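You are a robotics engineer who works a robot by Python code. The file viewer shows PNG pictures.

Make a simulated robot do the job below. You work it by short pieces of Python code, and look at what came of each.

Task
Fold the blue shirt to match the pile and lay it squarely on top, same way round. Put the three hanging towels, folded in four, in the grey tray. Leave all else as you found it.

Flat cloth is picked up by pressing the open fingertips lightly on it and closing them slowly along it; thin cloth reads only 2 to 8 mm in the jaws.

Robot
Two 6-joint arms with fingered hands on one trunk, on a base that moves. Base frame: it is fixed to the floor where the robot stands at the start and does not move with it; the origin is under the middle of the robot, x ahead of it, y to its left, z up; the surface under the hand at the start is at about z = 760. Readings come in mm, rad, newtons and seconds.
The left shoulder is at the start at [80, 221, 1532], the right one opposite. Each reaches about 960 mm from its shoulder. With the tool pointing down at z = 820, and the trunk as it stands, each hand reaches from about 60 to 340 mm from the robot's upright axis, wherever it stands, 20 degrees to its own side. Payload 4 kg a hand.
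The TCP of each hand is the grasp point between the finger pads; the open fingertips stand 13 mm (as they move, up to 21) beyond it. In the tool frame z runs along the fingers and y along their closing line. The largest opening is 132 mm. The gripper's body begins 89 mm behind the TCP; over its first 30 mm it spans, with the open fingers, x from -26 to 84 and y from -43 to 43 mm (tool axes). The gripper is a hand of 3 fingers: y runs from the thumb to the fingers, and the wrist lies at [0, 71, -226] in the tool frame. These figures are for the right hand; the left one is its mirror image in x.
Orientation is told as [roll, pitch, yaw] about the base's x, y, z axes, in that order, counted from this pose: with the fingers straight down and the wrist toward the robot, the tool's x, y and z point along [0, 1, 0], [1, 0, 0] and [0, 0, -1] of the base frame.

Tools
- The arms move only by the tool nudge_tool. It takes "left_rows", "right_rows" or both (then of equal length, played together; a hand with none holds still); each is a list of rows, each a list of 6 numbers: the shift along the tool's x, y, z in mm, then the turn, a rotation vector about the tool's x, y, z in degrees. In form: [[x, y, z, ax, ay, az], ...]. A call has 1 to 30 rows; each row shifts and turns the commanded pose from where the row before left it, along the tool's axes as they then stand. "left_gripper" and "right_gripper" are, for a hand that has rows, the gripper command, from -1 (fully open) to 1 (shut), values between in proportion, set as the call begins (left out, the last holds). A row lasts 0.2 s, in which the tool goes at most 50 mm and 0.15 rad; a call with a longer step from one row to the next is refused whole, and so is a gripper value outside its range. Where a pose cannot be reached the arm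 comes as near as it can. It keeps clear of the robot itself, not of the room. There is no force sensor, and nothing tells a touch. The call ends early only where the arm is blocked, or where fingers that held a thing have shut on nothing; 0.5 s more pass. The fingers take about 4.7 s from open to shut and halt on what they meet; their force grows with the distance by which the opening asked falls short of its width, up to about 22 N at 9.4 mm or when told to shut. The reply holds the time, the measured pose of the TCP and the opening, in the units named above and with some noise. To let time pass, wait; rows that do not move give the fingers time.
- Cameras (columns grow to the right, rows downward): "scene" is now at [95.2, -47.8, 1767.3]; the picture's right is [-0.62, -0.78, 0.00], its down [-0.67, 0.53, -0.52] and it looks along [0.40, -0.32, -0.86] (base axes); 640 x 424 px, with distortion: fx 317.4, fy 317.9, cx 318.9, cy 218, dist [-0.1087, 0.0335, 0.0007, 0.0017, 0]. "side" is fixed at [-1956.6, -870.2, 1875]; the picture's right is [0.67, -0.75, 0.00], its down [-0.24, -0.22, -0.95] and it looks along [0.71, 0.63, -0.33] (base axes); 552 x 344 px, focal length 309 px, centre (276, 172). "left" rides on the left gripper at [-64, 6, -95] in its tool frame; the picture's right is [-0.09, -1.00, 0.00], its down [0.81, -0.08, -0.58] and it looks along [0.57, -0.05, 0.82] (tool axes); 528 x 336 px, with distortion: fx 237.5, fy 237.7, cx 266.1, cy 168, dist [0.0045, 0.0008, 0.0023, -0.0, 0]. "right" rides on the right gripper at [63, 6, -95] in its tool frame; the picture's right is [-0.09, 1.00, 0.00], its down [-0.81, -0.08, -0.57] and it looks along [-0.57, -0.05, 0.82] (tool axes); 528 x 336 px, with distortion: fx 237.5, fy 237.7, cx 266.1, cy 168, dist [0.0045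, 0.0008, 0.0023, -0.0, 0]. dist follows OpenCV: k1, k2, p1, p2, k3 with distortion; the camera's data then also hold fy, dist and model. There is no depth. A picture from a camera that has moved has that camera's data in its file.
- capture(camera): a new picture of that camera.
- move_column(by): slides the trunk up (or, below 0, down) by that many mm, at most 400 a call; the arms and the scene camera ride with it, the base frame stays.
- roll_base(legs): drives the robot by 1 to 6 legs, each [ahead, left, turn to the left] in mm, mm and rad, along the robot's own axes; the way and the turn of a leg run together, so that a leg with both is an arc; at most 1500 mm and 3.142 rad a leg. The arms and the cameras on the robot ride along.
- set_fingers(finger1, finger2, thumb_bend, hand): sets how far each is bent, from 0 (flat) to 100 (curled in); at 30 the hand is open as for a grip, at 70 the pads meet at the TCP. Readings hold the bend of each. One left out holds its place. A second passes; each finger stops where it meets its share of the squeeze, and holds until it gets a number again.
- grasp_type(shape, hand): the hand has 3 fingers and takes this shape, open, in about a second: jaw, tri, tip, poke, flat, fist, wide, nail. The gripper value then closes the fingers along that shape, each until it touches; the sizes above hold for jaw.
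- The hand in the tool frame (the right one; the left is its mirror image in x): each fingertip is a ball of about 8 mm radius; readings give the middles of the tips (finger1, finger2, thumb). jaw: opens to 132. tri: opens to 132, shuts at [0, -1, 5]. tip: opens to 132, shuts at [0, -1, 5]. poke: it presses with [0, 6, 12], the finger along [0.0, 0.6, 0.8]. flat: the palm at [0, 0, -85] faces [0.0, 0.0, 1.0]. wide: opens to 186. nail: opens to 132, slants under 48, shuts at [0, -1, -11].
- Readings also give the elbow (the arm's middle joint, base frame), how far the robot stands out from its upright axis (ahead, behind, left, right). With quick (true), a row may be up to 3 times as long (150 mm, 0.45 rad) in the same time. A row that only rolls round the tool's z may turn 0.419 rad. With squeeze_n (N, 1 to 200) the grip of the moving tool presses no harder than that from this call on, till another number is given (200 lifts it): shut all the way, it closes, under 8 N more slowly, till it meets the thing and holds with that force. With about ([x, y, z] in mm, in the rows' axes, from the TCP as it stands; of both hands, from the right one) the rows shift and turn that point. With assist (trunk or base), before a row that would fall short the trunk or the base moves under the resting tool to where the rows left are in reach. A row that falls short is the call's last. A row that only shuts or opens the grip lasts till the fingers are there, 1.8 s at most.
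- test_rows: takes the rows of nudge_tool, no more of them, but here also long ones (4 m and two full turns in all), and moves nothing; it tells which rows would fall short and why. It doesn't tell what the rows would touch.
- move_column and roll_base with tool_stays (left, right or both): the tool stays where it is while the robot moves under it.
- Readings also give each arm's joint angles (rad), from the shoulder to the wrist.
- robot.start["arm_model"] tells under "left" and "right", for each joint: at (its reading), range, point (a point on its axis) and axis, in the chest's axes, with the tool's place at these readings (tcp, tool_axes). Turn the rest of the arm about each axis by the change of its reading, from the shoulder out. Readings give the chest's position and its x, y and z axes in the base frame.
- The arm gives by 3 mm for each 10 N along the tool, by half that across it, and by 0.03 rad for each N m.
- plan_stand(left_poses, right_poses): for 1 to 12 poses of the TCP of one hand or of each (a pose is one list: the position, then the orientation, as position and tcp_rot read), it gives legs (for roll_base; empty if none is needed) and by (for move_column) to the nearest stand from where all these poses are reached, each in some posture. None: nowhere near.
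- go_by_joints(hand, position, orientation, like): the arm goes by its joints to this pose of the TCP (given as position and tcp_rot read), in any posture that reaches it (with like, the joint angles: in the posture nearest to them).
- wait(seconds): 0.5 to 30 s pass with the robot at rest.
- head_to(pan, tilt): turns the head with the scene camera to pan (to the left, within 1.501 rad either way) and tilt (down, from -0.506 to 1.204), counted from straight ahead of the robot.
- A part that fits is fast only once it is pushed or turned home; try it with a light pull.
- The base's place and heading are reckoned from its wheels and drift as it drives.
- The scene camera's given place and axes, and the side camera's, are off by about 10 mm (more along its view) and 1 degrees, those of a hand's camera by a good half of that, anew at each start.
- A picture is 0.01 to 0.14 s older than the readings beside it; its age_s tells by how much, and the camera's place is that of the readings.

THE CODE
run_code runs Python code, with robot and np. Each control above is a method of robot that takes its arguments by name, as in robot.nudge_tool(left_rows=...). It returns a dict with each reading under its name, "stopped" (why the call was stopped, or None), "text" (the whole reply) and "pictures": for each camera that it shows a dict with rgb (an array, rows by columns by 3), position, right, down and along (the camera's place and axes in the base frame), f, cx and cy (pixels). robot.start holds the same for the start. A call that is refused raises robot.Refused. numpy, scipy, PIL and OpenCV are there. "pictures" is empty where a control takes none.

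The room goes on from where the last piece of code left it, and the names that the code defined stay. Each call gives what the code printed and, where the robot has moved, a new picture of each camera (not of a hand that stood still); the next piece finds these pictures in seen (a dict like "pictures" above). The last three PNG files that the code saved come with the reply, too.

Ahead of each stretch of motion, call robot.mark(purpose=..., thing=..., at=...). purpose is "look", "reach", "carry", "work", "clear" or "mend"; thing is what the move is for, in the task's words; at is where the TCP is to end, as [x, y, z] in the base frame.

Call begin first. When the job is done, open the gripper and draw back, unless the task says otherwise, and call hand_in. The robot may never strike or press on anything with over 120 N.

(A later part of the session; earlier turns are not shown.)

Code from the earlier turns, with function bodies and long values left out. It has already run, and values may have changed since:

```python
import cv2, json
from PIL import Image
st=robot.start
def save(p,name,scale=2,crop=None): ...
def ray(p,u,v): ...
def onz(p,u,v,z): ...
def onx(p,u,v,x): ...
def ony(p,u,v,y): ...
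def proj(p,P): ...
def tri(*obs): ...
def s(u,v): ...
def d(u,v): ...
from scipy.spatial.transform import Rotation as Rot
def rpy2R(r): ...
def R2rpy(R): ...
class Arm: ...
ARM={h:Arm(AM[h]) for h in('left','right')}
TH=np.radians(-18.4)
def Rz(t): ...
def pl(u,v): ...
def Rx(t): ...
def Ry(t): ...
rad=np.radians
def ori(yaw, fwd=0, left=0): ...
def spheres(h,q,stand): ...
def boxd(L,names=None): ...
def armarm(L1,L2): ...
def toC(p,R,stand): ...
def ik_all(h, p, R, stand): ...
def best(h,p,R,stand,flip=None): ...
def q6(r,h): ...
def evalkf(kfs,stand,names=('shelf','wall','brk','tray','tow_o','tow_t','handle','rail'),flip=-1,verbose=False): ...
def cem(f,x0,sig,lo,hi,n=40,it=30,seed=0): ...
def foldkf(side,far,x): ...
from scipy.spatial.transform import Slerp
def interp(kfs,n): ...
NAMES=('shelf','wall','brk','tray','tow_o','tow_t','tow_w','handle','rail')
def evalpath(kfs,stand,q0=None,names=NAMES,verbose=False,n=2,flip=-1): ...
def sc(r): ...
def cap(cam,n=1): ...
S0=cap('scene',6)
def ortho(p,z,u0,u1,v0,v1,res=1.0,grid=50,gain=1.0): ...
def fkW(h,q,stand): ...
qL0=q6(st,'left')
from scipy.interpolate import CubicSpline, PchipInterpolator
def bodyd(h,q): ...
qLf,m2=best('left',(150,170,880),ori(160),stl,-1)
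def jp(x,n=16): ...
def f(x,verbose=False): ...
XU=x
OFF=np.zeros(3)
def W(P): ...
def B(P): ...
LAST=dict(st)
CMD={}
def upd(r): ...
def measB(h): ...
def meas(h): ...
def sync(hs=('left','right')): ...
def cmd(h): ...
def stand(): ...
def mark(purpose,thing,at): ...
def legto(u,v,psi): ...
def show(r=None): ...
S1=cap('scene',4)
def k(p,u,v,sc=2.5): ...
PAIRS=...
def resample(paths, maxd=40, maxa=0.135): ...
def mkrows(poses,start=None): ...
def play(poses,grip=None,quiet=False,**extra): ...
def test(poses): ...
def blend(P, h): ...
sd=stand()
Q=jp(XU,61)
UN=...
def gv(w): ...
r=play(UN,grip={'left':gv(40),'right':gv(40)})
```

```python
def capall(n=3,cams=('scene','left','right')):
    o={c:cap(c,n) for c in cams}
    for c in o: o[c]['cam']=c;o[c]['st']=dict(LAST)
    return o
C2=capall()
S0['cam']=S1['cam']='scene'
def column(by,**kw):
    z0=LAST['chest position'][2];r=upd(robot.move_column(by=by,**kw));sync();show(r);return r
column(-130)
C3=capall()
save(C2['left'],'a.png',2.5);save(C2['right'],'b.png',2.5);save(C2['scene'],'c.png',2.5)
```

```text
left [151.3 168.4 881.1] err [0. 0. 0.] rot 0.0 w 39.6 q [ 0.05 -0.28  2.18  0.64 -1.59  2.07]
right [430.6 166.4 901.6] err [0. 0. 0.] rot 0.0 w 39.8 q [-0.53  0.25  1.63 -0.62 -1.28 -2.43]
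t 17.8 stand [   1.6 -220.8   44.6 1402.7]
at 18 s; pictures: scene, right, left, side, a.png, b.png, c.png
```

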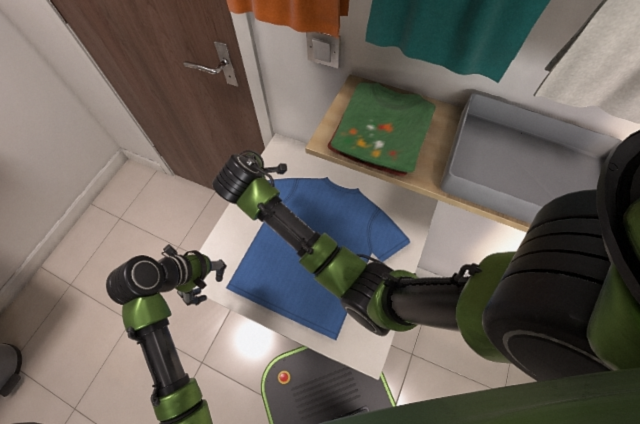

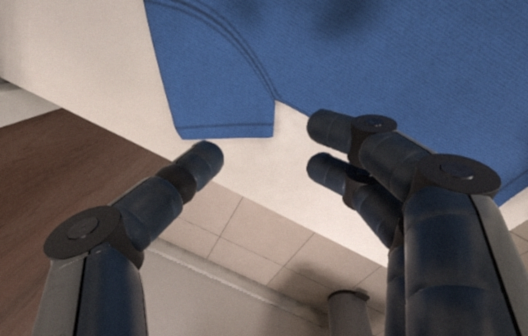

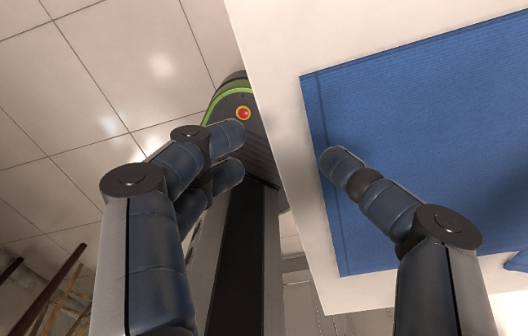

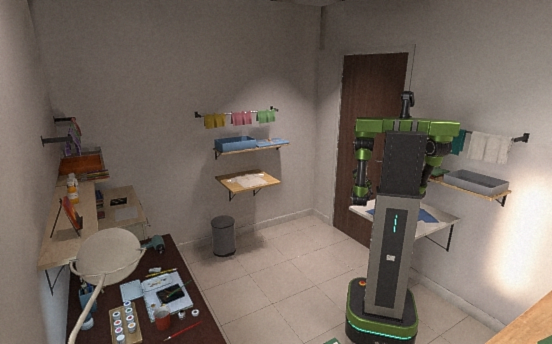

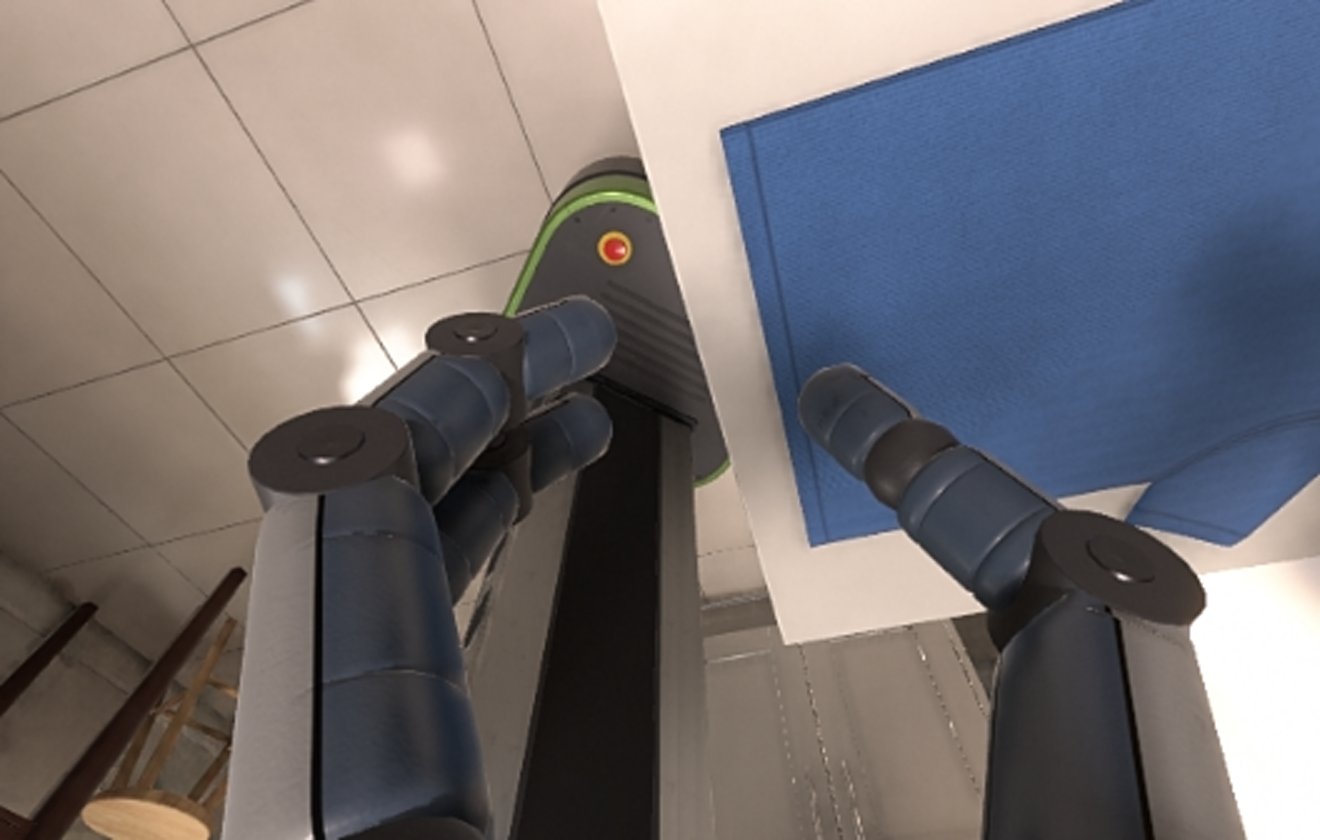

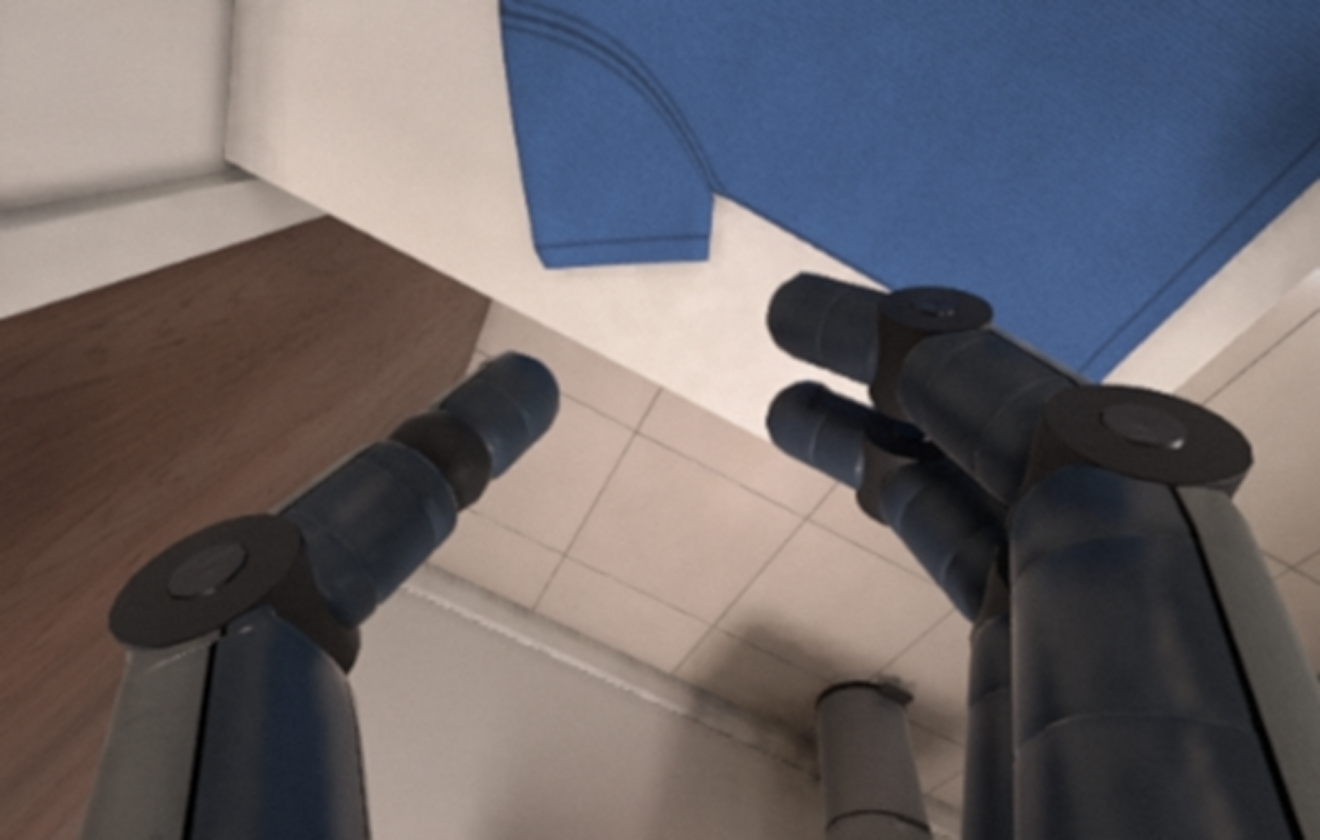

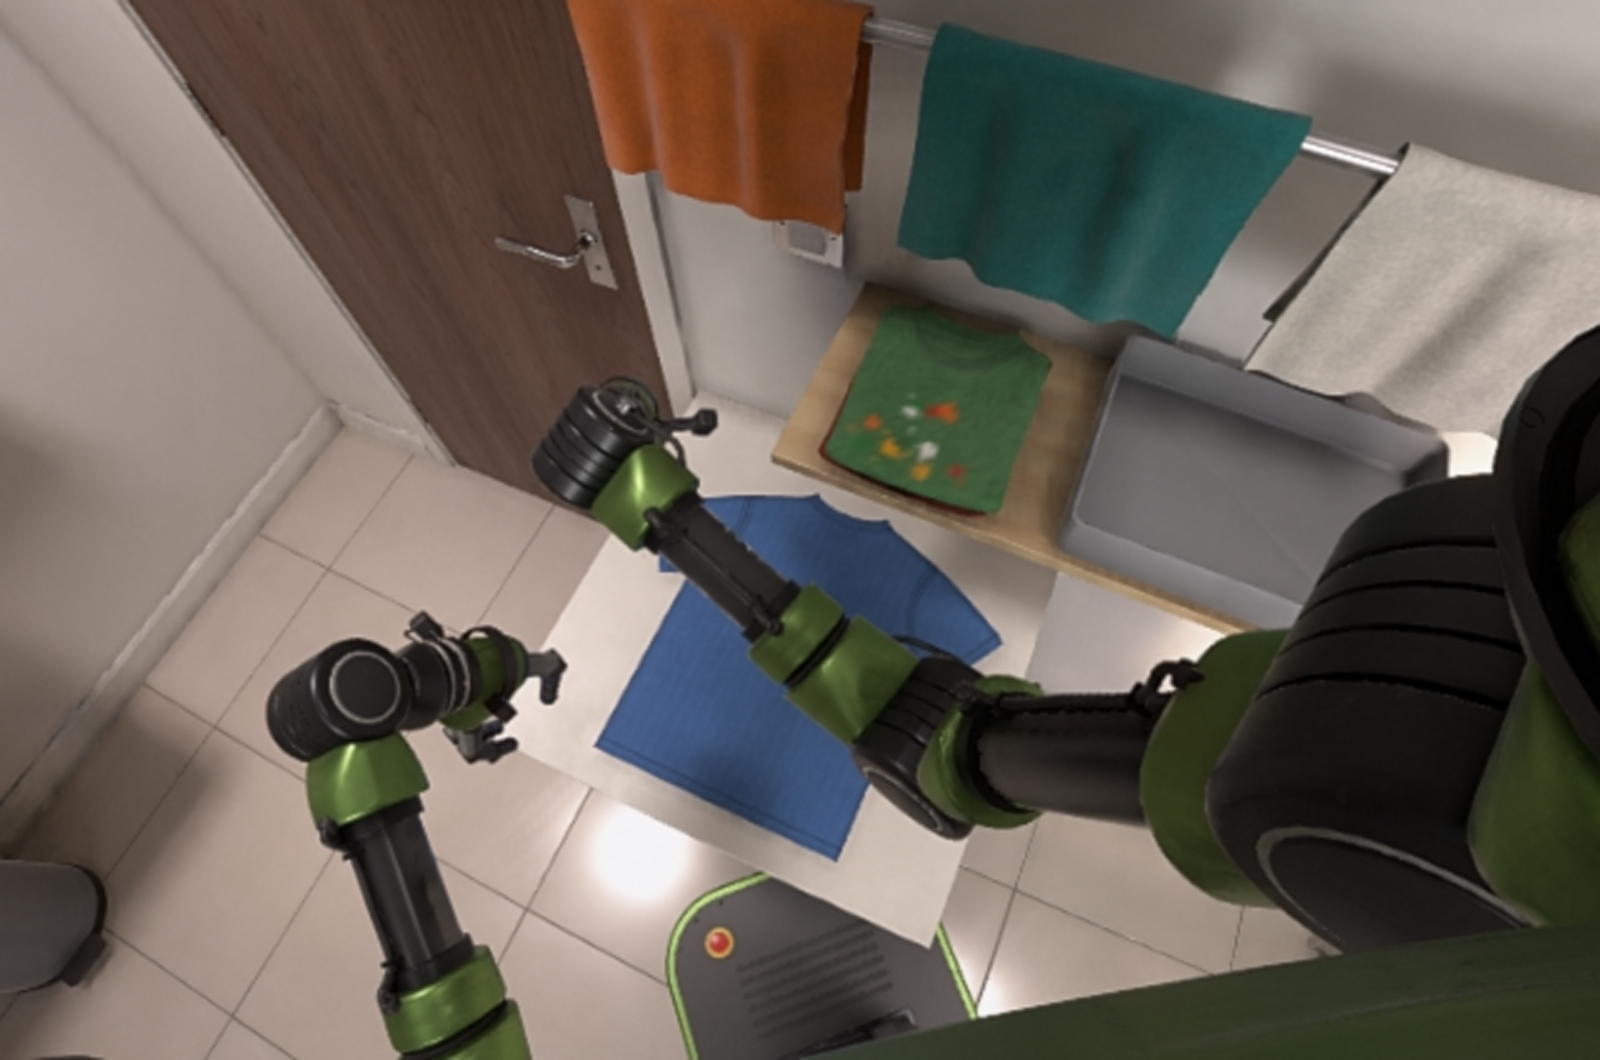

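```python
from scipy.optimize import least_squares
def refine(p,u,v,w=3):
    g=cv2.cvtColor(p['rgb'],cv2.COLOR_RGB2GRAY).astype(np.float32)
    c=cv2.cornerSubPix(g,np.array([[[u,v]]],np.float32),(w,w),(-1,-1),(3,30,0.01))[0,0]
    return (float(c[0]),float(c[1])) if np.hypot(c[0]-u,c[1]-v)<1.3 else (u,v)
OBS=[]
def add(p,dd,sc=2.5,ref=False,sig=0.6):
    for n,(u,v) in dd.items():
        u,v=(u+.5)/sc-.5,(v+.5)/sc-.5
        if ref:u,v=refine(p,u,v)
        OBS.append((p,n,u,v,sig))
S0['drift']=0
add(S0,{n:a for n,(a,b) in PAIRS.items()});add(S1,{n:b for n,(a,b) in PAIRS.items()})
add(S0,dict(slL1=(553,813),armpitL=(578,793),slR1=(857,707),armpitR=(828,707),trayBL=(808,335)))
add(S1,dict(slL1=(660,572),armpitL=(688,573),slR1=(941,688),armpitR=(916,667),tabFL=(490,736),trayBL=(1131,336)))
add(C2['left'],dict(hemL=(720,130),hemR=(810,546),tabFR=(784,644),slR1=(1231,546),armpitR=(1150,484)))
add(C2['right'],dict(slL2=(545,267),slL1=(708,259),armpitL=(716,192),tabBL=(226,158)))
add(C3['left'],dict(hemL=(299,76),hemR=(340,277),tabFR=(324,315)),1,True)
add(C3['right'],dict(slL2=(181,139),slL1=(273,136),armpitL=(275,98)),1,True)
add(C3['scene'],dict(hemL=(227,287),hemR=(338,339),slR2=(410,242),neckL=(327,178),neckR=(358,189),tabFR=(379,378),tabBL=(274,133),shFL=(306,148),shBL=(351,73),white=(378,144),white2=(371,127),orange=(354,132),red=(393,153),tealBL=(365,42),tealBR=(499,80),orBR=(337,35)),1,False,0.9)
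def tipB(r,h,i):
    p=np.array(r[h+'_position']);R=rpy2R(r[h+'_tcp_rot']);return p+R@np.array(r[h+'_fingertips'][i])
KN=[]
def addk(p,h,i,u,v,sc=2.5,sig=1.5): KN.append((p,tipB(p['st'],h,i),(u+.5)/sc-.5,(v+.5)/sc-.5,sig))
for i,(u,v) in enumerate([(578,333),(581,425),(834,400)]): addk(C2['left'],'left',i,u,v)
for i,(u,v) in enumerate([(806,317),(800,415),(523,390)]): addk(C2['right'],'right',i,u,v)
addk(C2['scene'],'left',2,547,695,sig=0.8);addk(C2['scene'],'left',0,509,744,sig=0.8)
CAL={c:np.zeros(6) for c in('scene','left','right')}
def corr(p,c=None,dr=None):
    c=CAL[p['cam']] if c is None else c;M=np.array([p['right'],p['down'],p['along']]).T;U,_,Vt=np.linalg.svd(M);M=U@Vt
    q=dict(p);pos=p['position']+M@c[:3];M=M@Rot.from_rotvec(rad(c[3:])).as_matrix()
    if dr is not None: Z=Rz(rad(dr[2]));pos=Z@pos+np.r_[dr[:2],0];M=Z@M
    q['position']=pos;q['right'],q['down'],q['along']=M.T;return q
FLAT=['hemL','hemR','slL1','slL2','slR1','slR2','armpitL','armpitR','neckL','neckR'];TAB=['tabFR','tabFL','tabBL']
def BA(ndr=1,verbose=True):
    global PT,ZT,DR
    names=sorted({o[1] for o in OBS});P0=[]
    for n in names:
        ob=[(o[0],o[2],o[3]) for o in OBS if o[1]==n]
        P0.append(onz(*ob[0],760) if n in FLAT+TAB else tri(*ob)[0])
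    def un(x): return {c:x[6*i:6*i+6] for i,c in enumerate(CAL)},x[18:18+3*ndr].reshape(-1,3),x[18+3*ndr],dict(zip(names,x[19+3*ndr:].reshape(-1,3)))
    def res(x):
        cal,dr,zt,P=un(x);r=[];cache={}
        def cc(p):
            if id(p) not in cache: cache[id(p)]=corr(p,cal[p['cam']],dr[p['drift']] if 'drift' in p else None)
            return cache[id(p)]
        for p,n,u,v,sg in OBS: r+=list((proj(cc(p),P[n])[0]-(u,v))/sg)
        for p,X,u,v,sg in KN: r+=list((proj(cc(p),X)[0]-(u,v))/sg)
        for c in cal: r+=list(cal[c]/(np.array([8,8,12,.8,.8,.8])*(1 if c=='scene' else .6)))
        for dd in dr: r+=list(dd/[4,4,.4])
        for n in names:
            if n in FLAT: r.append((P[n][2]-zt-2)/.5)
            if n in TAB: r.append((P[n][2]-zt)/.5)
        r.append((zt-760)/5);return np.array(r)
    x=least_squares(res,np.r_[np.zeros(18+3*ndr),760,np.ravel(P0)],loss='soft_l1',f_scale=2)
    cal,DR,ZT,PT=un(x.x);CAL.update(cal);print('cost',x.cost,len(x.fun),'zt',ZT,'drift',DR);print(CAL)
    for i,o in enumerate(OBS):
        e=x.fun[2*i:2*i+2]*o[4]
        if np.hypot(*e)>1.3: print('  res',o[0]['cam'],o[1],e)
    print('tips',(x.fun[2*len(OBS):2*len(OBS)+2*len(KN)]).round(1))
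    if verbose: print({n:W(PT[n]).round().astype(int).tolist() for n in names})
BA()
```

```text
cost 223.5878061025123 223 zt 765.2170716755786 drift [[-2.72 -6.31 -0.08]]
{'scene': array([-7.36, -4.76,  2.36, -0.24, -0.98,  0.38]), 'left': array([ -5.45,   0.76, -14.13,  -0.22,  -1.1 ,   0.56]), 'right': array([ 0.35,  2.93, -2.12, -0.31,  0.23, -0.24])}
  res scene slR1 [ 0.11 -2.23]
  res scene slR1 [ 1.3  -0.75]
  res left slR1 [-38.48  -8.22]
  res scene hemR [-1.99  0.41]
  res scene shBL [-1.79  0.51]
tips [-0.5 -1.1 -0.4  1.7  0.4 -0.5 -0.  -0.6  0.7 -0.3 -0.   0.8  3.4  0.8 -3.7 -7.8]
{'armpitL': [438, 178, 767], 'armpitR': [435, -156, 767], 'hemL': [174, 178, 767], 'hemR': [176, -155, 767], 'neckL': [624, 67, 767], 'neckR': [623, -43, 767], 'orBL': [592, 263, 1286], 'orBR': [583, 32, 1292], 'orBRb': [620, 28, 1308], 'orTR': [595, 21, 1477], 'orange': [520, -36, 1136], 'red': [500, -127, 1136], 'shBL': [723, 51, 1103], 'shFL': [468, 49, 1100], 'slL1': [421, 215, 767], 'slL2': [510, 272, 767], 'slR1': [429, -198, 768], 'slR2': [515, -248, 767], 'tabBL': [723, 314, 765], 'tabFL': [129, 310, 765], 'tabFR': [130, -288, 765], 'tealBL': [594, -18, 1287], 'tealBR': [586, -252, 1290], 'tealTL': [594, -30, 1477], 'trayBL': [720, -238, 1144], 'trayFL': [488, -238, 1154], 'white': [511, -94, 1135], 'white2': [549, -63, 1133]}
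at 18 s; pictures: none, as the robot has not moved
```

```python
OBS=[(p,'slR2' if (p is C2['left'] and n=='slR1') else n,u,v,sg) for p,n,u,v,sg in OBS]
KN[-1]=(KN[-1][0],tipB(C2['scene']['st'],'left',1))+KN[-1][2:]
BA()
def overlay(p,pts,sc=4,crop=None,r=8):
    q=corr(p);im=cv2.resize(p['rgb'],None,fx=sc,fy=sc,interpolation=cv2.INTER_CUBIC);im=(255*(im/255.)**.7).astype(np.uint8)
    for X in pts:
        u,v=(proj(q,X)[0]+.5)*sc-.5;cv2.circle(im,(int(u),int(v)),int(r*p['f']/np.linalg.norm(X-q['position'])*sc),(255,255,0),1)
    if crop: im=im[crop[1]*sc:crop[3]*sc,crop[0]*sc:crop[2]*sc]
    return im
a=overlay(C2['left'],[tipB(C2['left']['st'],'left',i) for i in range(3)],3,(170,100,390,210))
b=overlay(C2['right'],[tipB(C2['left']['st'],'right',i) for i in range(3)],3,(160,100,380,210))
c=overlay(C2['scene'],[tipB(C2['left']['st'],'left',i) for i in range(3)],10,(170,245,236,311))
Image.fromarray(np.hstack([np.vstack([a,b]),c])).save('a.png')
```

```text
cost 46.59061251989614 223 zt 763.8699531897225 drift [[-0.7  -4.04 -0.13]]
{'scene': array([-1.37, -2.56,  9.45, -0.17, -1.33,  0.01]), 'left': array([ -6.97,   0.88, -12.31,  -0.18,  -0.43,   0.45]), 'right': array([-0.11,  2.86, -1.21, -0.27,  0.55, -0.4 ])}
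  res scene hemL [-1.53  0.39]
  res scene hemR [-1.99  0.21]
  res scene shBL [-1.86  0.47]
tips [-0.7 -1.6 -0.9  1.6  0.8 -0.5  0.1 -0.5  0.7 -0.  -0.6  0.9  1.4 -0.   1.7  0.4]
{'armpitL': [437, 178, 766], 'armpitR': [439, -156, 766], 'hemL': [175, 176, 766], 'hemR': [179, -157, 766], 'neckL': [623, 68, 766], 'neckR': [623, -41, 766], 'orBL': [593, 265, 1279], 'orBR': [586, 32, 1284], 'orBRb': [623, 29, 1301], 'orTR': [599, 22, 1469], 'orange': [522, -36, 1129], 'red': [504, -127, 1129], 'shBL': [725, 53, 1096], 'shFL': [470, 49, 1093], 'slL1': [420, 214, 766], 'slL2': [509, 272, 766], 'slR1': [425, -194, 766], 'slR2': [516, -247, 766], 'tabBL': [721, 315, 764], 'tabFL': [129, 306, 764], 'tabFR': [135, -289, 764], 'tealBL': [597, -17, 1280], 'tealBR': [590, -251, 1282], 'tealTL': [598, -30, 1470], 'trayBL': [723, -236, 1139], 'trayFL': [491, -238, 1148], 'white': [514, -93, 1128], 'white2': [552, -62, 1126]}
at 18 s; pictures: a.png
```

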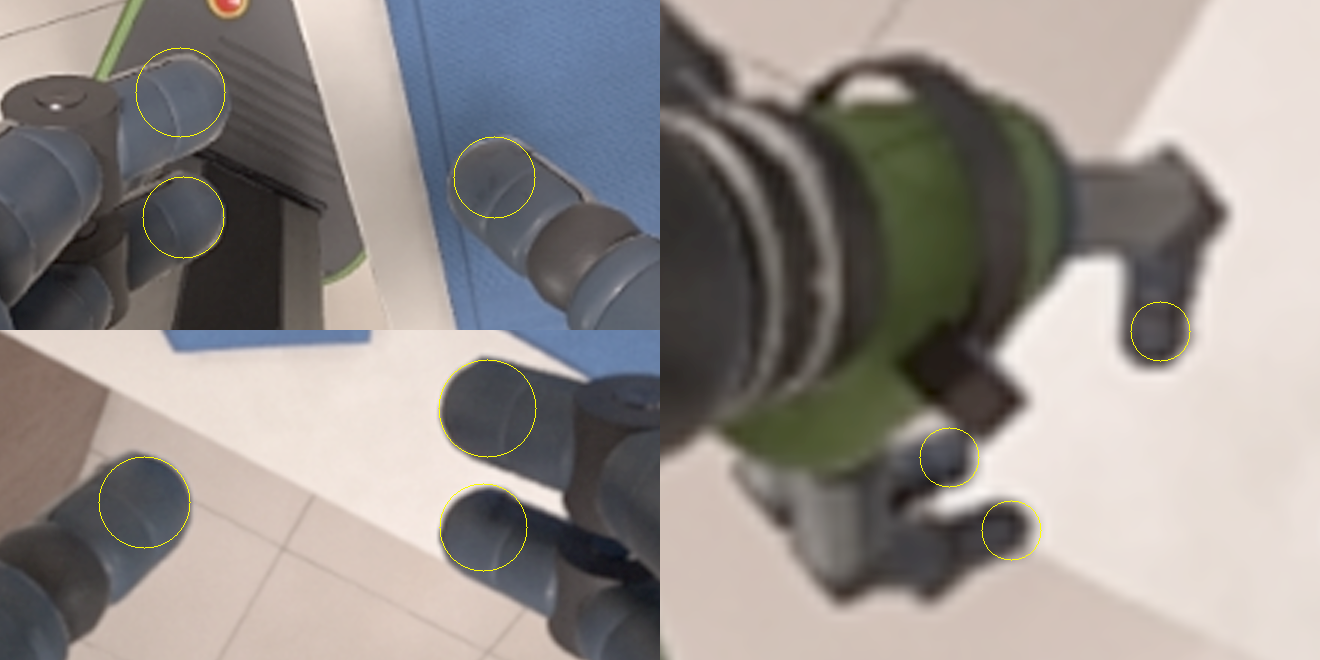

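```python
e=PT['hemL']-PT['hemR'];e2=PT['tabBL']-PT['tabFL'];e3=(PT['neckL']+PT['neckR']-PT['hemL']-PT['hemR'])
print(np.degrees(np.arctan2(e[1],e[0]))-90,np.degrees(np.arctan2(e2[1],e2[0])),np.degrees(np.arctan2(e3[1],e3[0])))
TH=rad(-17.85);OFF=np.zeros(3);c=W((PT['hemL']+PT['hemR'])/2);OFF=B([0,c[1],0])
print({n:W(PT[n]).round().astype(int).tolist() for n in PT});show()
BOX=dict(table=([130,-300,740],[725,300,764]),shelf=([468,-790,1070],[730,40,1096]),wall=([722,-2000,0],[900,2000,2600]),
 tray=([480,-740,1090],[722,-245,1150]),pile=([476,-196,1090],[705,-2,1130]),rail=([588,-620,1450],[614,330,1475]),
 brk=([600,-60,960],[730,10,1070]),tow_o=([578,10,1275],[628,270,1475]),tow_t=([578,-300,1275],[628,-28,1475]),tow_w=([578,-610,1275],[628,-325,1475]),
 handle=([650,380,960],[730,560,1100]))
Image.fromarray(np.hstack([ortho(corr(S1),766,110,740,-310,310,1,gain=1.3),ortho(corr(C3['scene']),1128,435,750,-260,50,0.5,gain=1.3)])).save('o1.png')
```

```text
-17.739394366477285 -17.55964906110543 -17.93535640088448
{'armpitL': [439, 165, 766], 'armpitR': [438, -168, 766], 'hemL': [177, 167, 766], 'hemR': [177, -167, 766], 'neckL': [624, 54, 766], 'neckR': [622, -56, 766], 'orBL': [596, 251, 1279], 'orBR': [586, 19, 1284], 'orBRb': [624, 15, 1301], 'orTR': [599, 8, 1469], 'orange': [522, -49, 1129], 'red': [502, -140, 1129], 'shBL': [726, 38, 1096], 'shFL': [471, 36, 1093], 'slL1': [423, 202, 766], 'slL2': [512, 259, 766], 'slR1': [424, -206, 766], 'slR2': [514, -260, 766], 'tabBL': [724, 300, 764], 'tabFL': [132, 297, 764], 'tabFR': [132, -299, 764], 'tealBL': [597, -31, 1280], 'tealBR': [588, -265, 1282], 'tealTL': [597, -44, 1470], 'trayBL': [721, -251, 1139], 'trayFL': [489, -250, 1148], 'white': [513, -106, 1128], 'white2': [551, -76, 1126]}
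left [152.9 158.8 881.1] err [0. 0. 0.] rot 0.0 w 39.6 q [ 0.05 -0.28  2.18  0.64 -1.59  2.07]
right [432.2 154.2 901.6] err [0. 0. 0.] rot 0.0 w 39.8 q [-0.53  0.25  1.63 -0.62 -1.28 -2.43]
t 17.8 stand [  -0.5 -228.9   44.  1402.7]
at 18 s; pictures: o1.png
```

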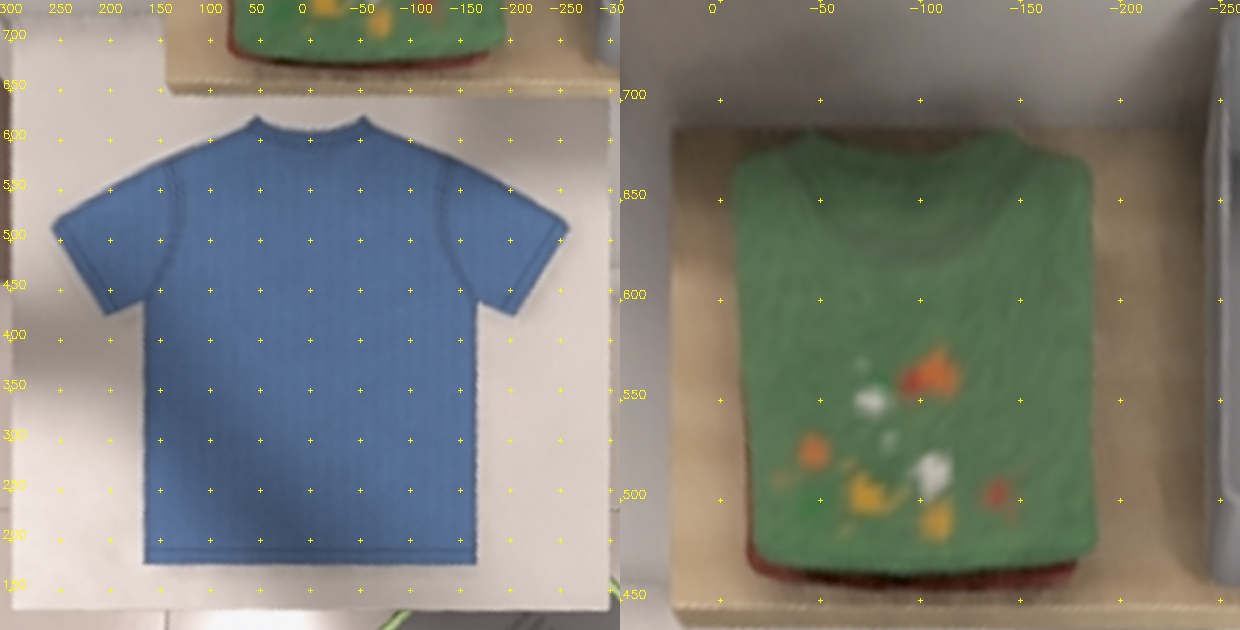

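```python
def smooth(kfs,h,n=60,start=True):
    # kfs: list of (p,R); pchip through them from the commanded pose
    K=([cmd(h)] if start else [])+list(kfs);t=np.arange(len(K));ts=np.linspace(0,len(K)-1,n)
    P=PchipInterpolator(t,np.array([np.array(k[0],float) for k in K]))(ts) if len(K)>2 else np.array(K[0][0],float)+np.outer(ts,np.array(K[1][0],float)-np.array(K[0][0],float))
    Rs=Slerp(t,Rot.from_matrix([k[1] for k in K]))(ts).as_matrix();return list(zip(P,Rs))
def path(maxd=35,maxa=0.12,**kw): return resample({h:smooth(k,h) for h,k in kw.items()},maxd,maxa)
def check(poses,verbose=False,names=NAMES,sd=None,step=1):
    n=len(next(iter(poses.values())));kfs=[]
    for i in sorted(set(list(range(0,n,step))+[n-1])):
        kf={h:(poses[h][i] if h in poses else cmd(h)) for h in('left','right')};kfs.append(kf)
    r=evalpath(kfs,sd or stand(),q0={h:q6(LAST,h) for h in ARM},names=names,verbose=verbose,n=1);print('rows',n,'margin %.2f clear %.0f armarm %.0f jump %.2f'%r);return r
gR=np.array([487.5,226.7]);gL=np.array([209,153.])
kf=[{'right':((*gR,779),ori(212.6)),'left':((*gL,779),ori(172))},
    {'right':((487,87,890),ori(205,20,10)),'left':((229,87,835),ori(172,5,10))},
    {'right':((487,-50,790),ori(190,20,25)),'left':((229,24,790),ori(172,10,25))}]
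print(evalpath(kf,stand(),q0={h:q6(LAST,h) for h in ARM},verbose=True,n=3))
P=path(right=[((*gR,805),ori(212.6))],left=[((*gL,805),ori(172))],maxd=25);check(P)
```

```text
r [488 227 779] [-0.4  0.6  0.8 -0.5 -0.8 -2.3] m0.72 shelf 58 | l [209 153 779] [-0.1 -0.2  1.8  0.5 -1.1  2.2] m0.74 shelf 284 | aa 131
r [487 180 816] [-0.4  0.3  1.2 -0.6 -1.  -2.3] m0.69 shelf 45 | l [216 131 798] [-0.2 -0.3  1.9  0.4 -1.1  2.3] m0.64 shelf 267 | aa 104
r [487 134 853] [-0.4  0.2  1.6 -0.7 -1.  -2.3] m0.71 shelf 26 | l [222 109 816] [-0.3 -0.3  2.   0.3 -1.   2.4] m0.56 shelf 253 | aa 80
r [487  87 890] [-0.4  0.   1.8 -0.8 -1.  -2.2] m0.76 shelf 24 | l [229  87 835] [-0.5 -0.4  2.1  0.2 -1.   2.6] m0.42 shelf 241 | aa 60
r [487  41 857] [-0.4 -0.1  1.8 -0.8 -0.9 -2.1] m0.73 shelf 45 | l [229  66 820] [-0.6 -0.4  2.   0.  -0.8  2.7] m0.25 shelf 250 | aa 65
r [487  -4 823] [-0.3 -0.3  1.8 -0.9 -0.7 -1.8] m0.73 shelf 65 | l [229  45 805] [-0.8 -0.4  2.  -0.3 -0.7  3. ] m0.01 shelf 262 | aa 73
r [487 -50 790] [-0.2 -0.4  1.8 -1.  -0.6 -1.6] m0.77 shelf 90 | l [229  24 790] [-1.  -0.4  1.9 -0.6 -0.7  3.3] m-0.29 shelf 275 | aa 86
(np.float64(-0.28773940887347216), np.float64(23.845263856503735), np.float64(60.14649895675828), np.float64(0.8708883333487074))
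rows 6 margin 0.44 clear 55 armarm 101 jump 0.16
at 18 s; pictures: none, as the robot has not moved
```

```python
kf=[{'right':((*gR,779),ori(212.6)),'left':((*gL,779),ori(166))},
    {'right':((487,87,885),ori(205,22,10)),'left':((229,87,835),ori(162,8,4))},
    {'right':((487,-50,790),ori(190,20,25)),'left':((229,24,790),ori(160,10,10))}]
print(np.round(evalpath(kf,stand(),q0={h:q6(LAST,h) for h in ARM},n=3),2))
P=path(right=[((*gR,805),ori(212.6))],left=[((*gL,805),ori(166))],maxd=25);check(P)
mark('reach','blue shirt, left sleeve and hem corner',(*gR,779))
play(P)
C4=capall()
Image.fromarray(np.hstack([ortho(corr(C4['left']),766,140,300,80,240,0.3,grid=20,gain=1.3),ortho(corr(C4['right']),766,400,560,140,300,0.3,grid=20,gain=1.3)])).save('o1.png')
```

```text
[ 0.51 30.92 63.74  0.87]
rows 6 margin 0.44 clear 55 armarm 101 jump 0.16
left [208.3 152.1 804.2] err [-0.7 -0.9 -0.8] rot 0.1 w 39.6 q [-0.11 -0.22  1.91  0.56 -1.26  2.18]
right [487.5 226.7 803.7] err [-0.   0.  -1.3] rot 0.4 w 39.8 q [-0.41  0.55  0.92 -0.47 -0.92 -2.36]
t 19.9 stand [  -0.1 -228.7   44.  1402.6]
at 20 s; pictures: scene, right, left, side, o1.png
```

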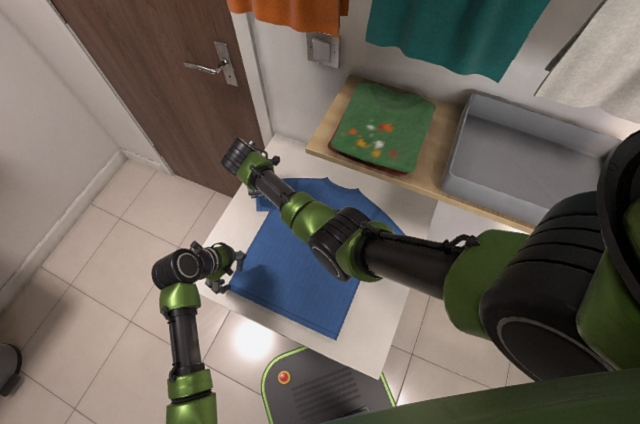

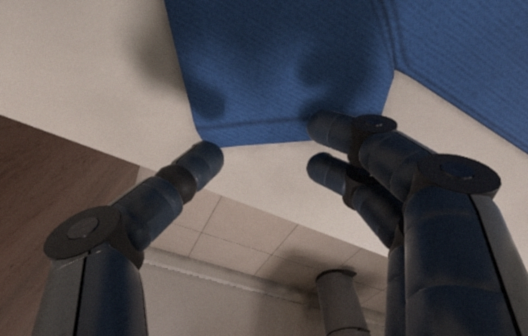

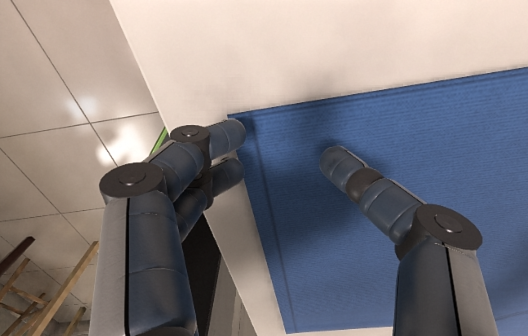

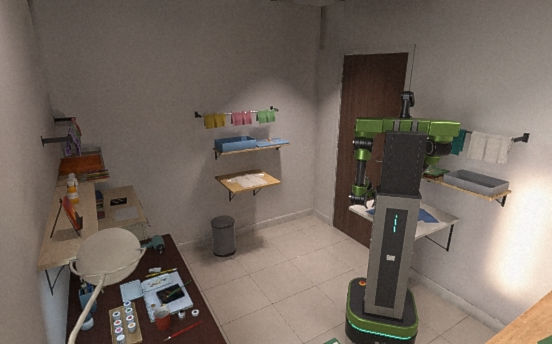

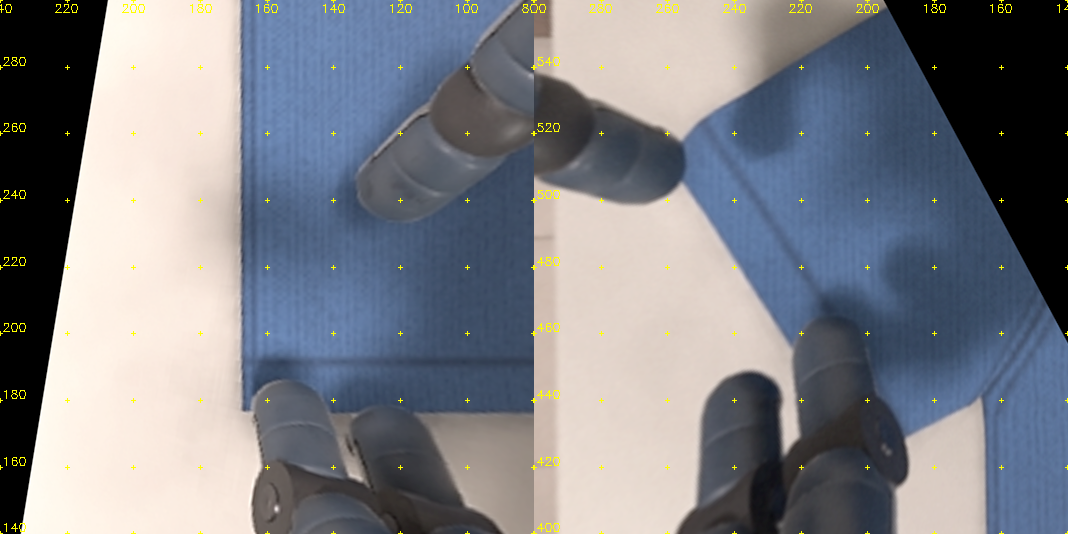

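```python
gL=np.array([213,146.])
play(path(right=[((*gR,784),ori(212.6))],left=[((*gL,784),ori(166))],maxd=10))
def touch(hs,zmin,step=1.5,thr=0.9,verbose=True):
    base={h:meas(h)[0][2]-cmd(h)[0][2] for h in hs};tip0={h:np.array(LAST[h+'_fingertips']) for h in hs};act=list(hs)
    while act:
        P={h:[(cmd(h)[0]-[0,0,step],cmd(h)[1])] for h in act};r=play(P,quiet=True)
        if r['stopped']: break
        for h in list(act):
            e=meas(h)[0][2]-cmd(h)[0][2]-base[h];dt=np.array(LAST[h+'_fingertips'])-tip0[h]
            if verbose: print(h,'cmd %.1f meas %.1f e %.1f'%(cmd(h)[0][2],meas(h)[0][2],e),'tipdz',dt[:,2].round(1),'dy',dt[:,1].round(1),LAST[h+'_gripper_width'])
            if e>thr or dt[:,2].mean()<-thr or cmd(h)[0][2]-step<(zmin[h] if isinstance(zmin,dict) else zmin): act.remove(h)
touch(['left','right'],771)
```

```text
left [212.4 145.  783.4] err [-0.6 -1.  -0.6] rot 0.0 w 39.6 q [-0.14 -0.22  1.85  0.56 -1.19  2.17]
right [487.1 226.2 782.7] err [-0.4 -0.5 -1.3] rot 0.4 w 39.8 q [-0.41  0.57  0.82 -0.5  -0.85 -2.31]
t 20.9 stand [  -0.1 -228.7   44.  1402.6]
left cmd 782.5 meas 781.6 e -0.3 tipdz [0. 0. 0.] dy [0. 0. 0.] 39.6
right cmd 782.5 meas 781.9 e 0.7 tipdz [0. 0. 0.] dy [0. 0. 0.] 39.8
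left cmd 781.0 meas 780.2 e -0.2 tipdz [0. 0. 0.] dy [0. 0. 0.] 39.6
right cmd 781.0 meas 780.2 e 0.5 tipdz [0. 0. 0.] dy [0. 0. 0.] 39.8
left cmd 779.5 meas 778.4 e -0.5 tipdz [0. 0. 0.] dy [0. 0. 0.] 39.6
right cmd 779.5 meas 779.1 e 0.9 tipdz [0. 0. 0.] dy [0. 0. 0.] 39.8
left cmd 778.0 meas 777.4 e 0.0 tipdz [0. 0. 0.] dy [0. 0. 0.] 39.6
right cmd 778.0 meas 777.2 e 0.5 tipdz [0. 0. 0.] dy [0. 0. 0.] 39.8
left cmd 776.5 meas 775.9 e 0.0 tipdz [0. 0. 0.] dy [0. 0. 0.] 40.0
right cmd 776.5 meas 775.6 e 0.4 tipdz [0. 0. 0.] dy [0. 0. 0.] 39.8
left cmd 775.0 meas 775.3 e 0.9 tipdz [0. 0. 0.] dy [0. 0. 0.] 40.5
right cmd 775.0 meas 775.4 e 1.7 tipdz [0. 0. 0.] dy [0. 0. 0.] 40.0
left cmd 773.5 meas 775.3 e 2.4 tipdz [0. 0. 0.] dy [0. 0. 0.] 40.0
at 26 s; pictures: scene, right, left, side
```

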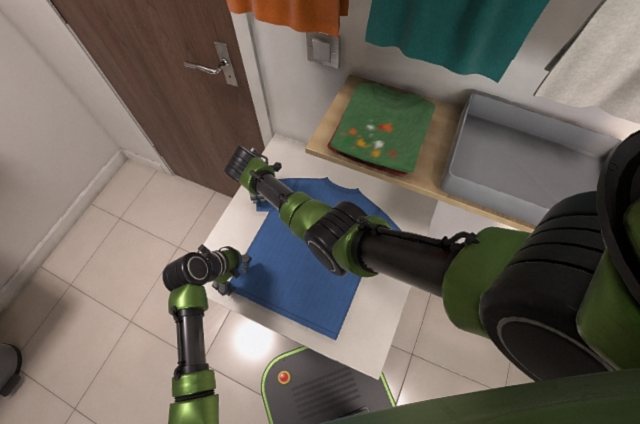

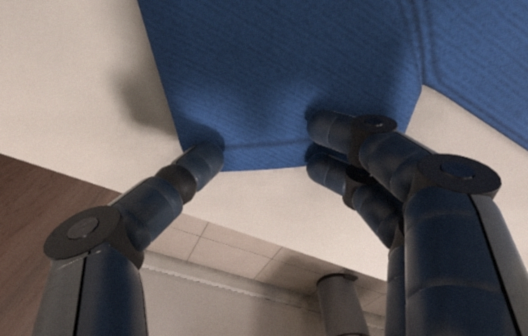

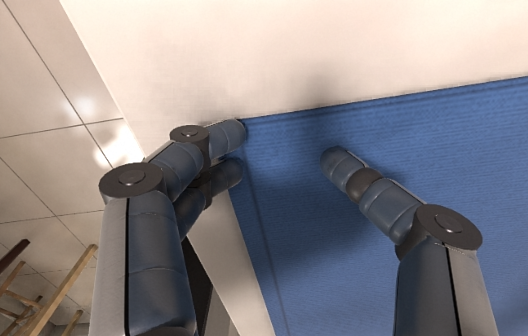

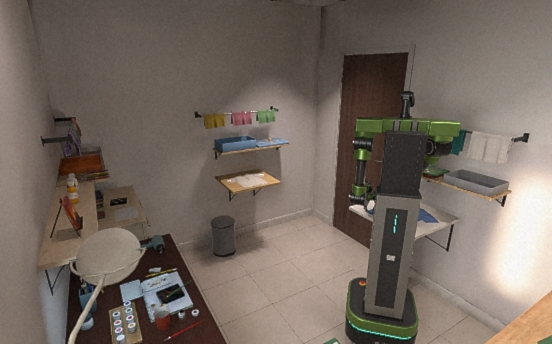

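```python
def pinch(shift,z=None,w0=40,g=1.0,dz=0,**extra):
    # shift: {hand: total move along tool y while closing}
    n=int(round(w0/28/0.2));P={}
    for h,sy in shift.items():
        p,R=cmd(h);p=p.copy()
        if z is not None:p[2]=z[h] if isinstance(z,dict) else z
        P[h]=[(p+R[:,1]*sy*min(1,(i+1)/n)+np.array([0,0,dz])*min(1,(i+1)/n),R) for i in range(n+2)]
    r=play(P,grip={h:g for h in shift},**extra)
    for h in shift: print(h,LAST[h+'_fingertips'],LAST[h+'_bend'])
    return r
mark('work','blue shirt, left side fold',(487,-50,790))
pinch({'left':-18,'right':0},z={'left':774.7,'right':775.0})
def hands(name='a.png',sc=3,crop=(120,40,420,240),n=2):
    o=capall(n,('left','right'));im=np.hstack([o[h]['rgb'][crop[1]:crop[3],crop[0]:crop[2]] for h in('left','right')]);save((255*(im/255.)**.7).astype(np.uint8),name,sc);return o
hands(sc=2.5);
```

```text
left [231.8 141.2 775.3] err [ 1.3 -0.4  0.6] rot 0.2 w 0.0 q [-0.18 -0.18  1.79  0.55 -1.15  2.2 ]
right [487.4 227.2 776. ] err [-0.1  0.5  1. ] rot 0.3 w 0.0 q [-0.41  0.59  0.77 -0.52 -0.83 -2.29]
t 28.3 stand [  -0.6 -229.6   44.  1402.6]
left [[-11.8, 7.1, 6.3], [12.3, 9.4, 4.9], [-0.4, -7.9, 4.7]] [70.0, 69.0, 70.0]
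right [[12.1, 7.2, 6.0], [-11.7, 5.5, 5.7], [-0.4, -5.9, 5.3]] [70.0, 71.0, 70.0]
at 29 s; pictures: scene, right, left, side, a.png
```

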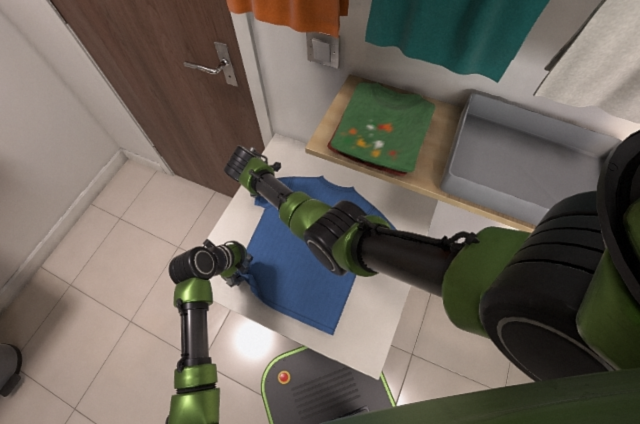

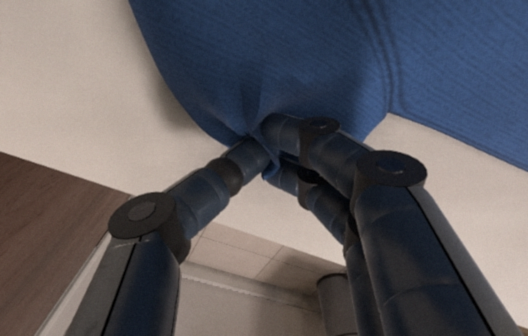

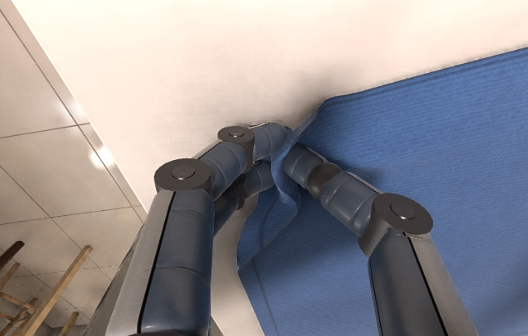

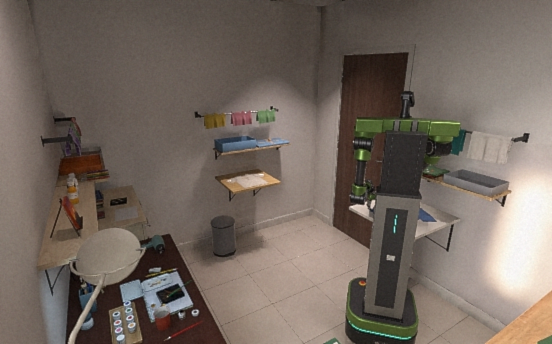

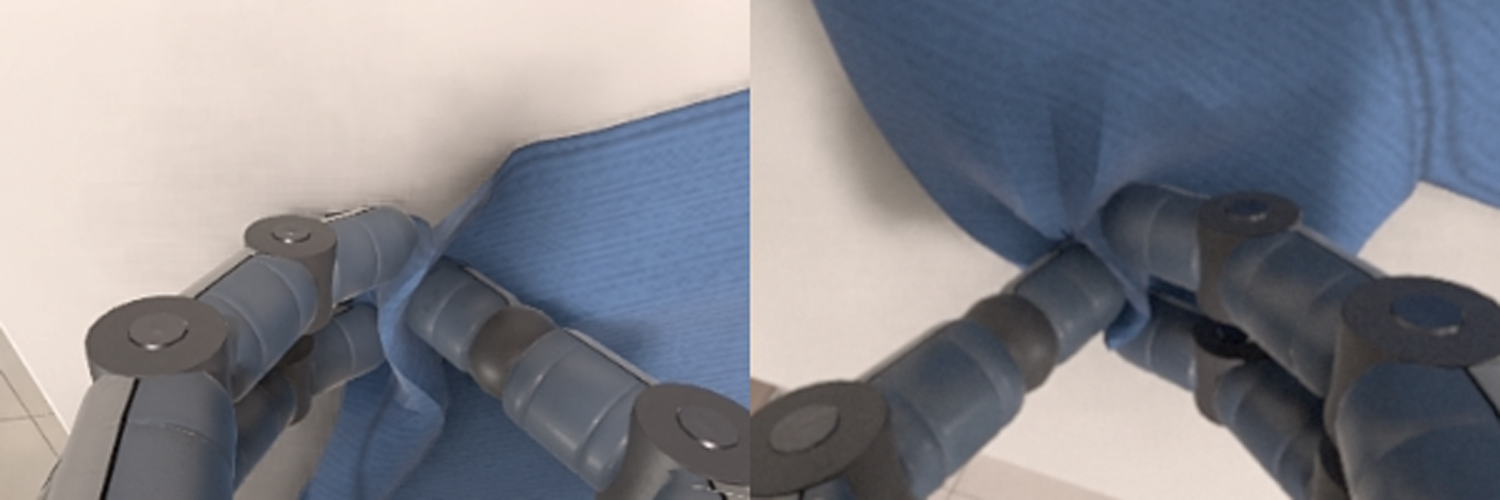

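```python
def top(name='o1.png',z=762,box=(110,740,-310,310),res=0.7,n=3,grid=50,gain=1.5):
    p=cap('scene',n);p['cam']='scene';p['st']=dict(LAST);Image.fromarray(ortho(corr(p),z,*box,res,grid,gain)).save(name);return p
S5=top()
```

```text
at 29 s; pictures: o1.png
```

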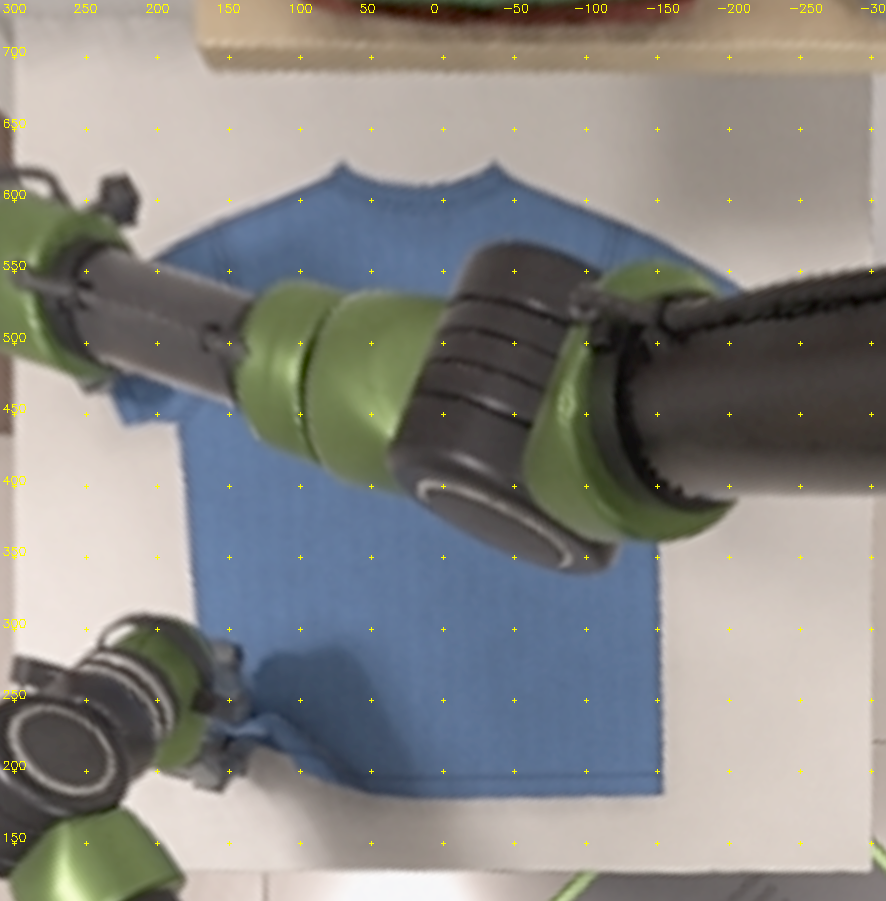

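```python
def arc(h,pend,Rend,height,Rmid=None,n=61,t1=1.0,pw=1.0):
    p0,Ra=cmd(h);pend=np.array(pend,float);ts=np.linspace(0,t1,n);out=[]
    sl=Slerp([0,.5,1],Rot.from_matrix([Ra,Rmid if Rmid is not None else Slerp([0,1],Rot.from_matrix([Ra,Rend]))(.5).as_matrix(),Rend]))
    for t in ts:
        s_=0.5*(1-np.cos(np.pi*t))*0.7+0.3*t;out.append((p0+(pend-p0)*s_+np.array([0,0,height*np.sin(np.pi*t)**pw]),sl(t).as_matrix()))
    return out
P=resample({'right':arc('right',(490,-20,795),ori(192,18,25),88,ori(205,20,10)),'left':arc('left',(232,58,795),ori(160,8,10),32)},maxd=14,maxa=0.06)
check(P);play(P)
S6=top();hands(sc=1.5,crop=(0,0,528,336));
```

```text
rows 24 margin 0.56 clear 31 armarm 60 jump 0.11
left [232.9  56.5 793.9] err [ 0.9 -1.5 -1.1] rot 0.5 w 0.0 q [-0.52 -0.37  1.97  0.36 -0.87  2.34]
right [490.3 -20.3 794.7] err [ 0.3 -0.3 -0.3] rot 0.2 w 0.0 q [-0.19 -0.31  1.78 -0.92 -0.58 -1.7 ]
t 34.3 stand [  -0.9 -230.6   44.  1402.6]
at 35 s; pictures: scene, right, left, side, o1.png, a.png
```

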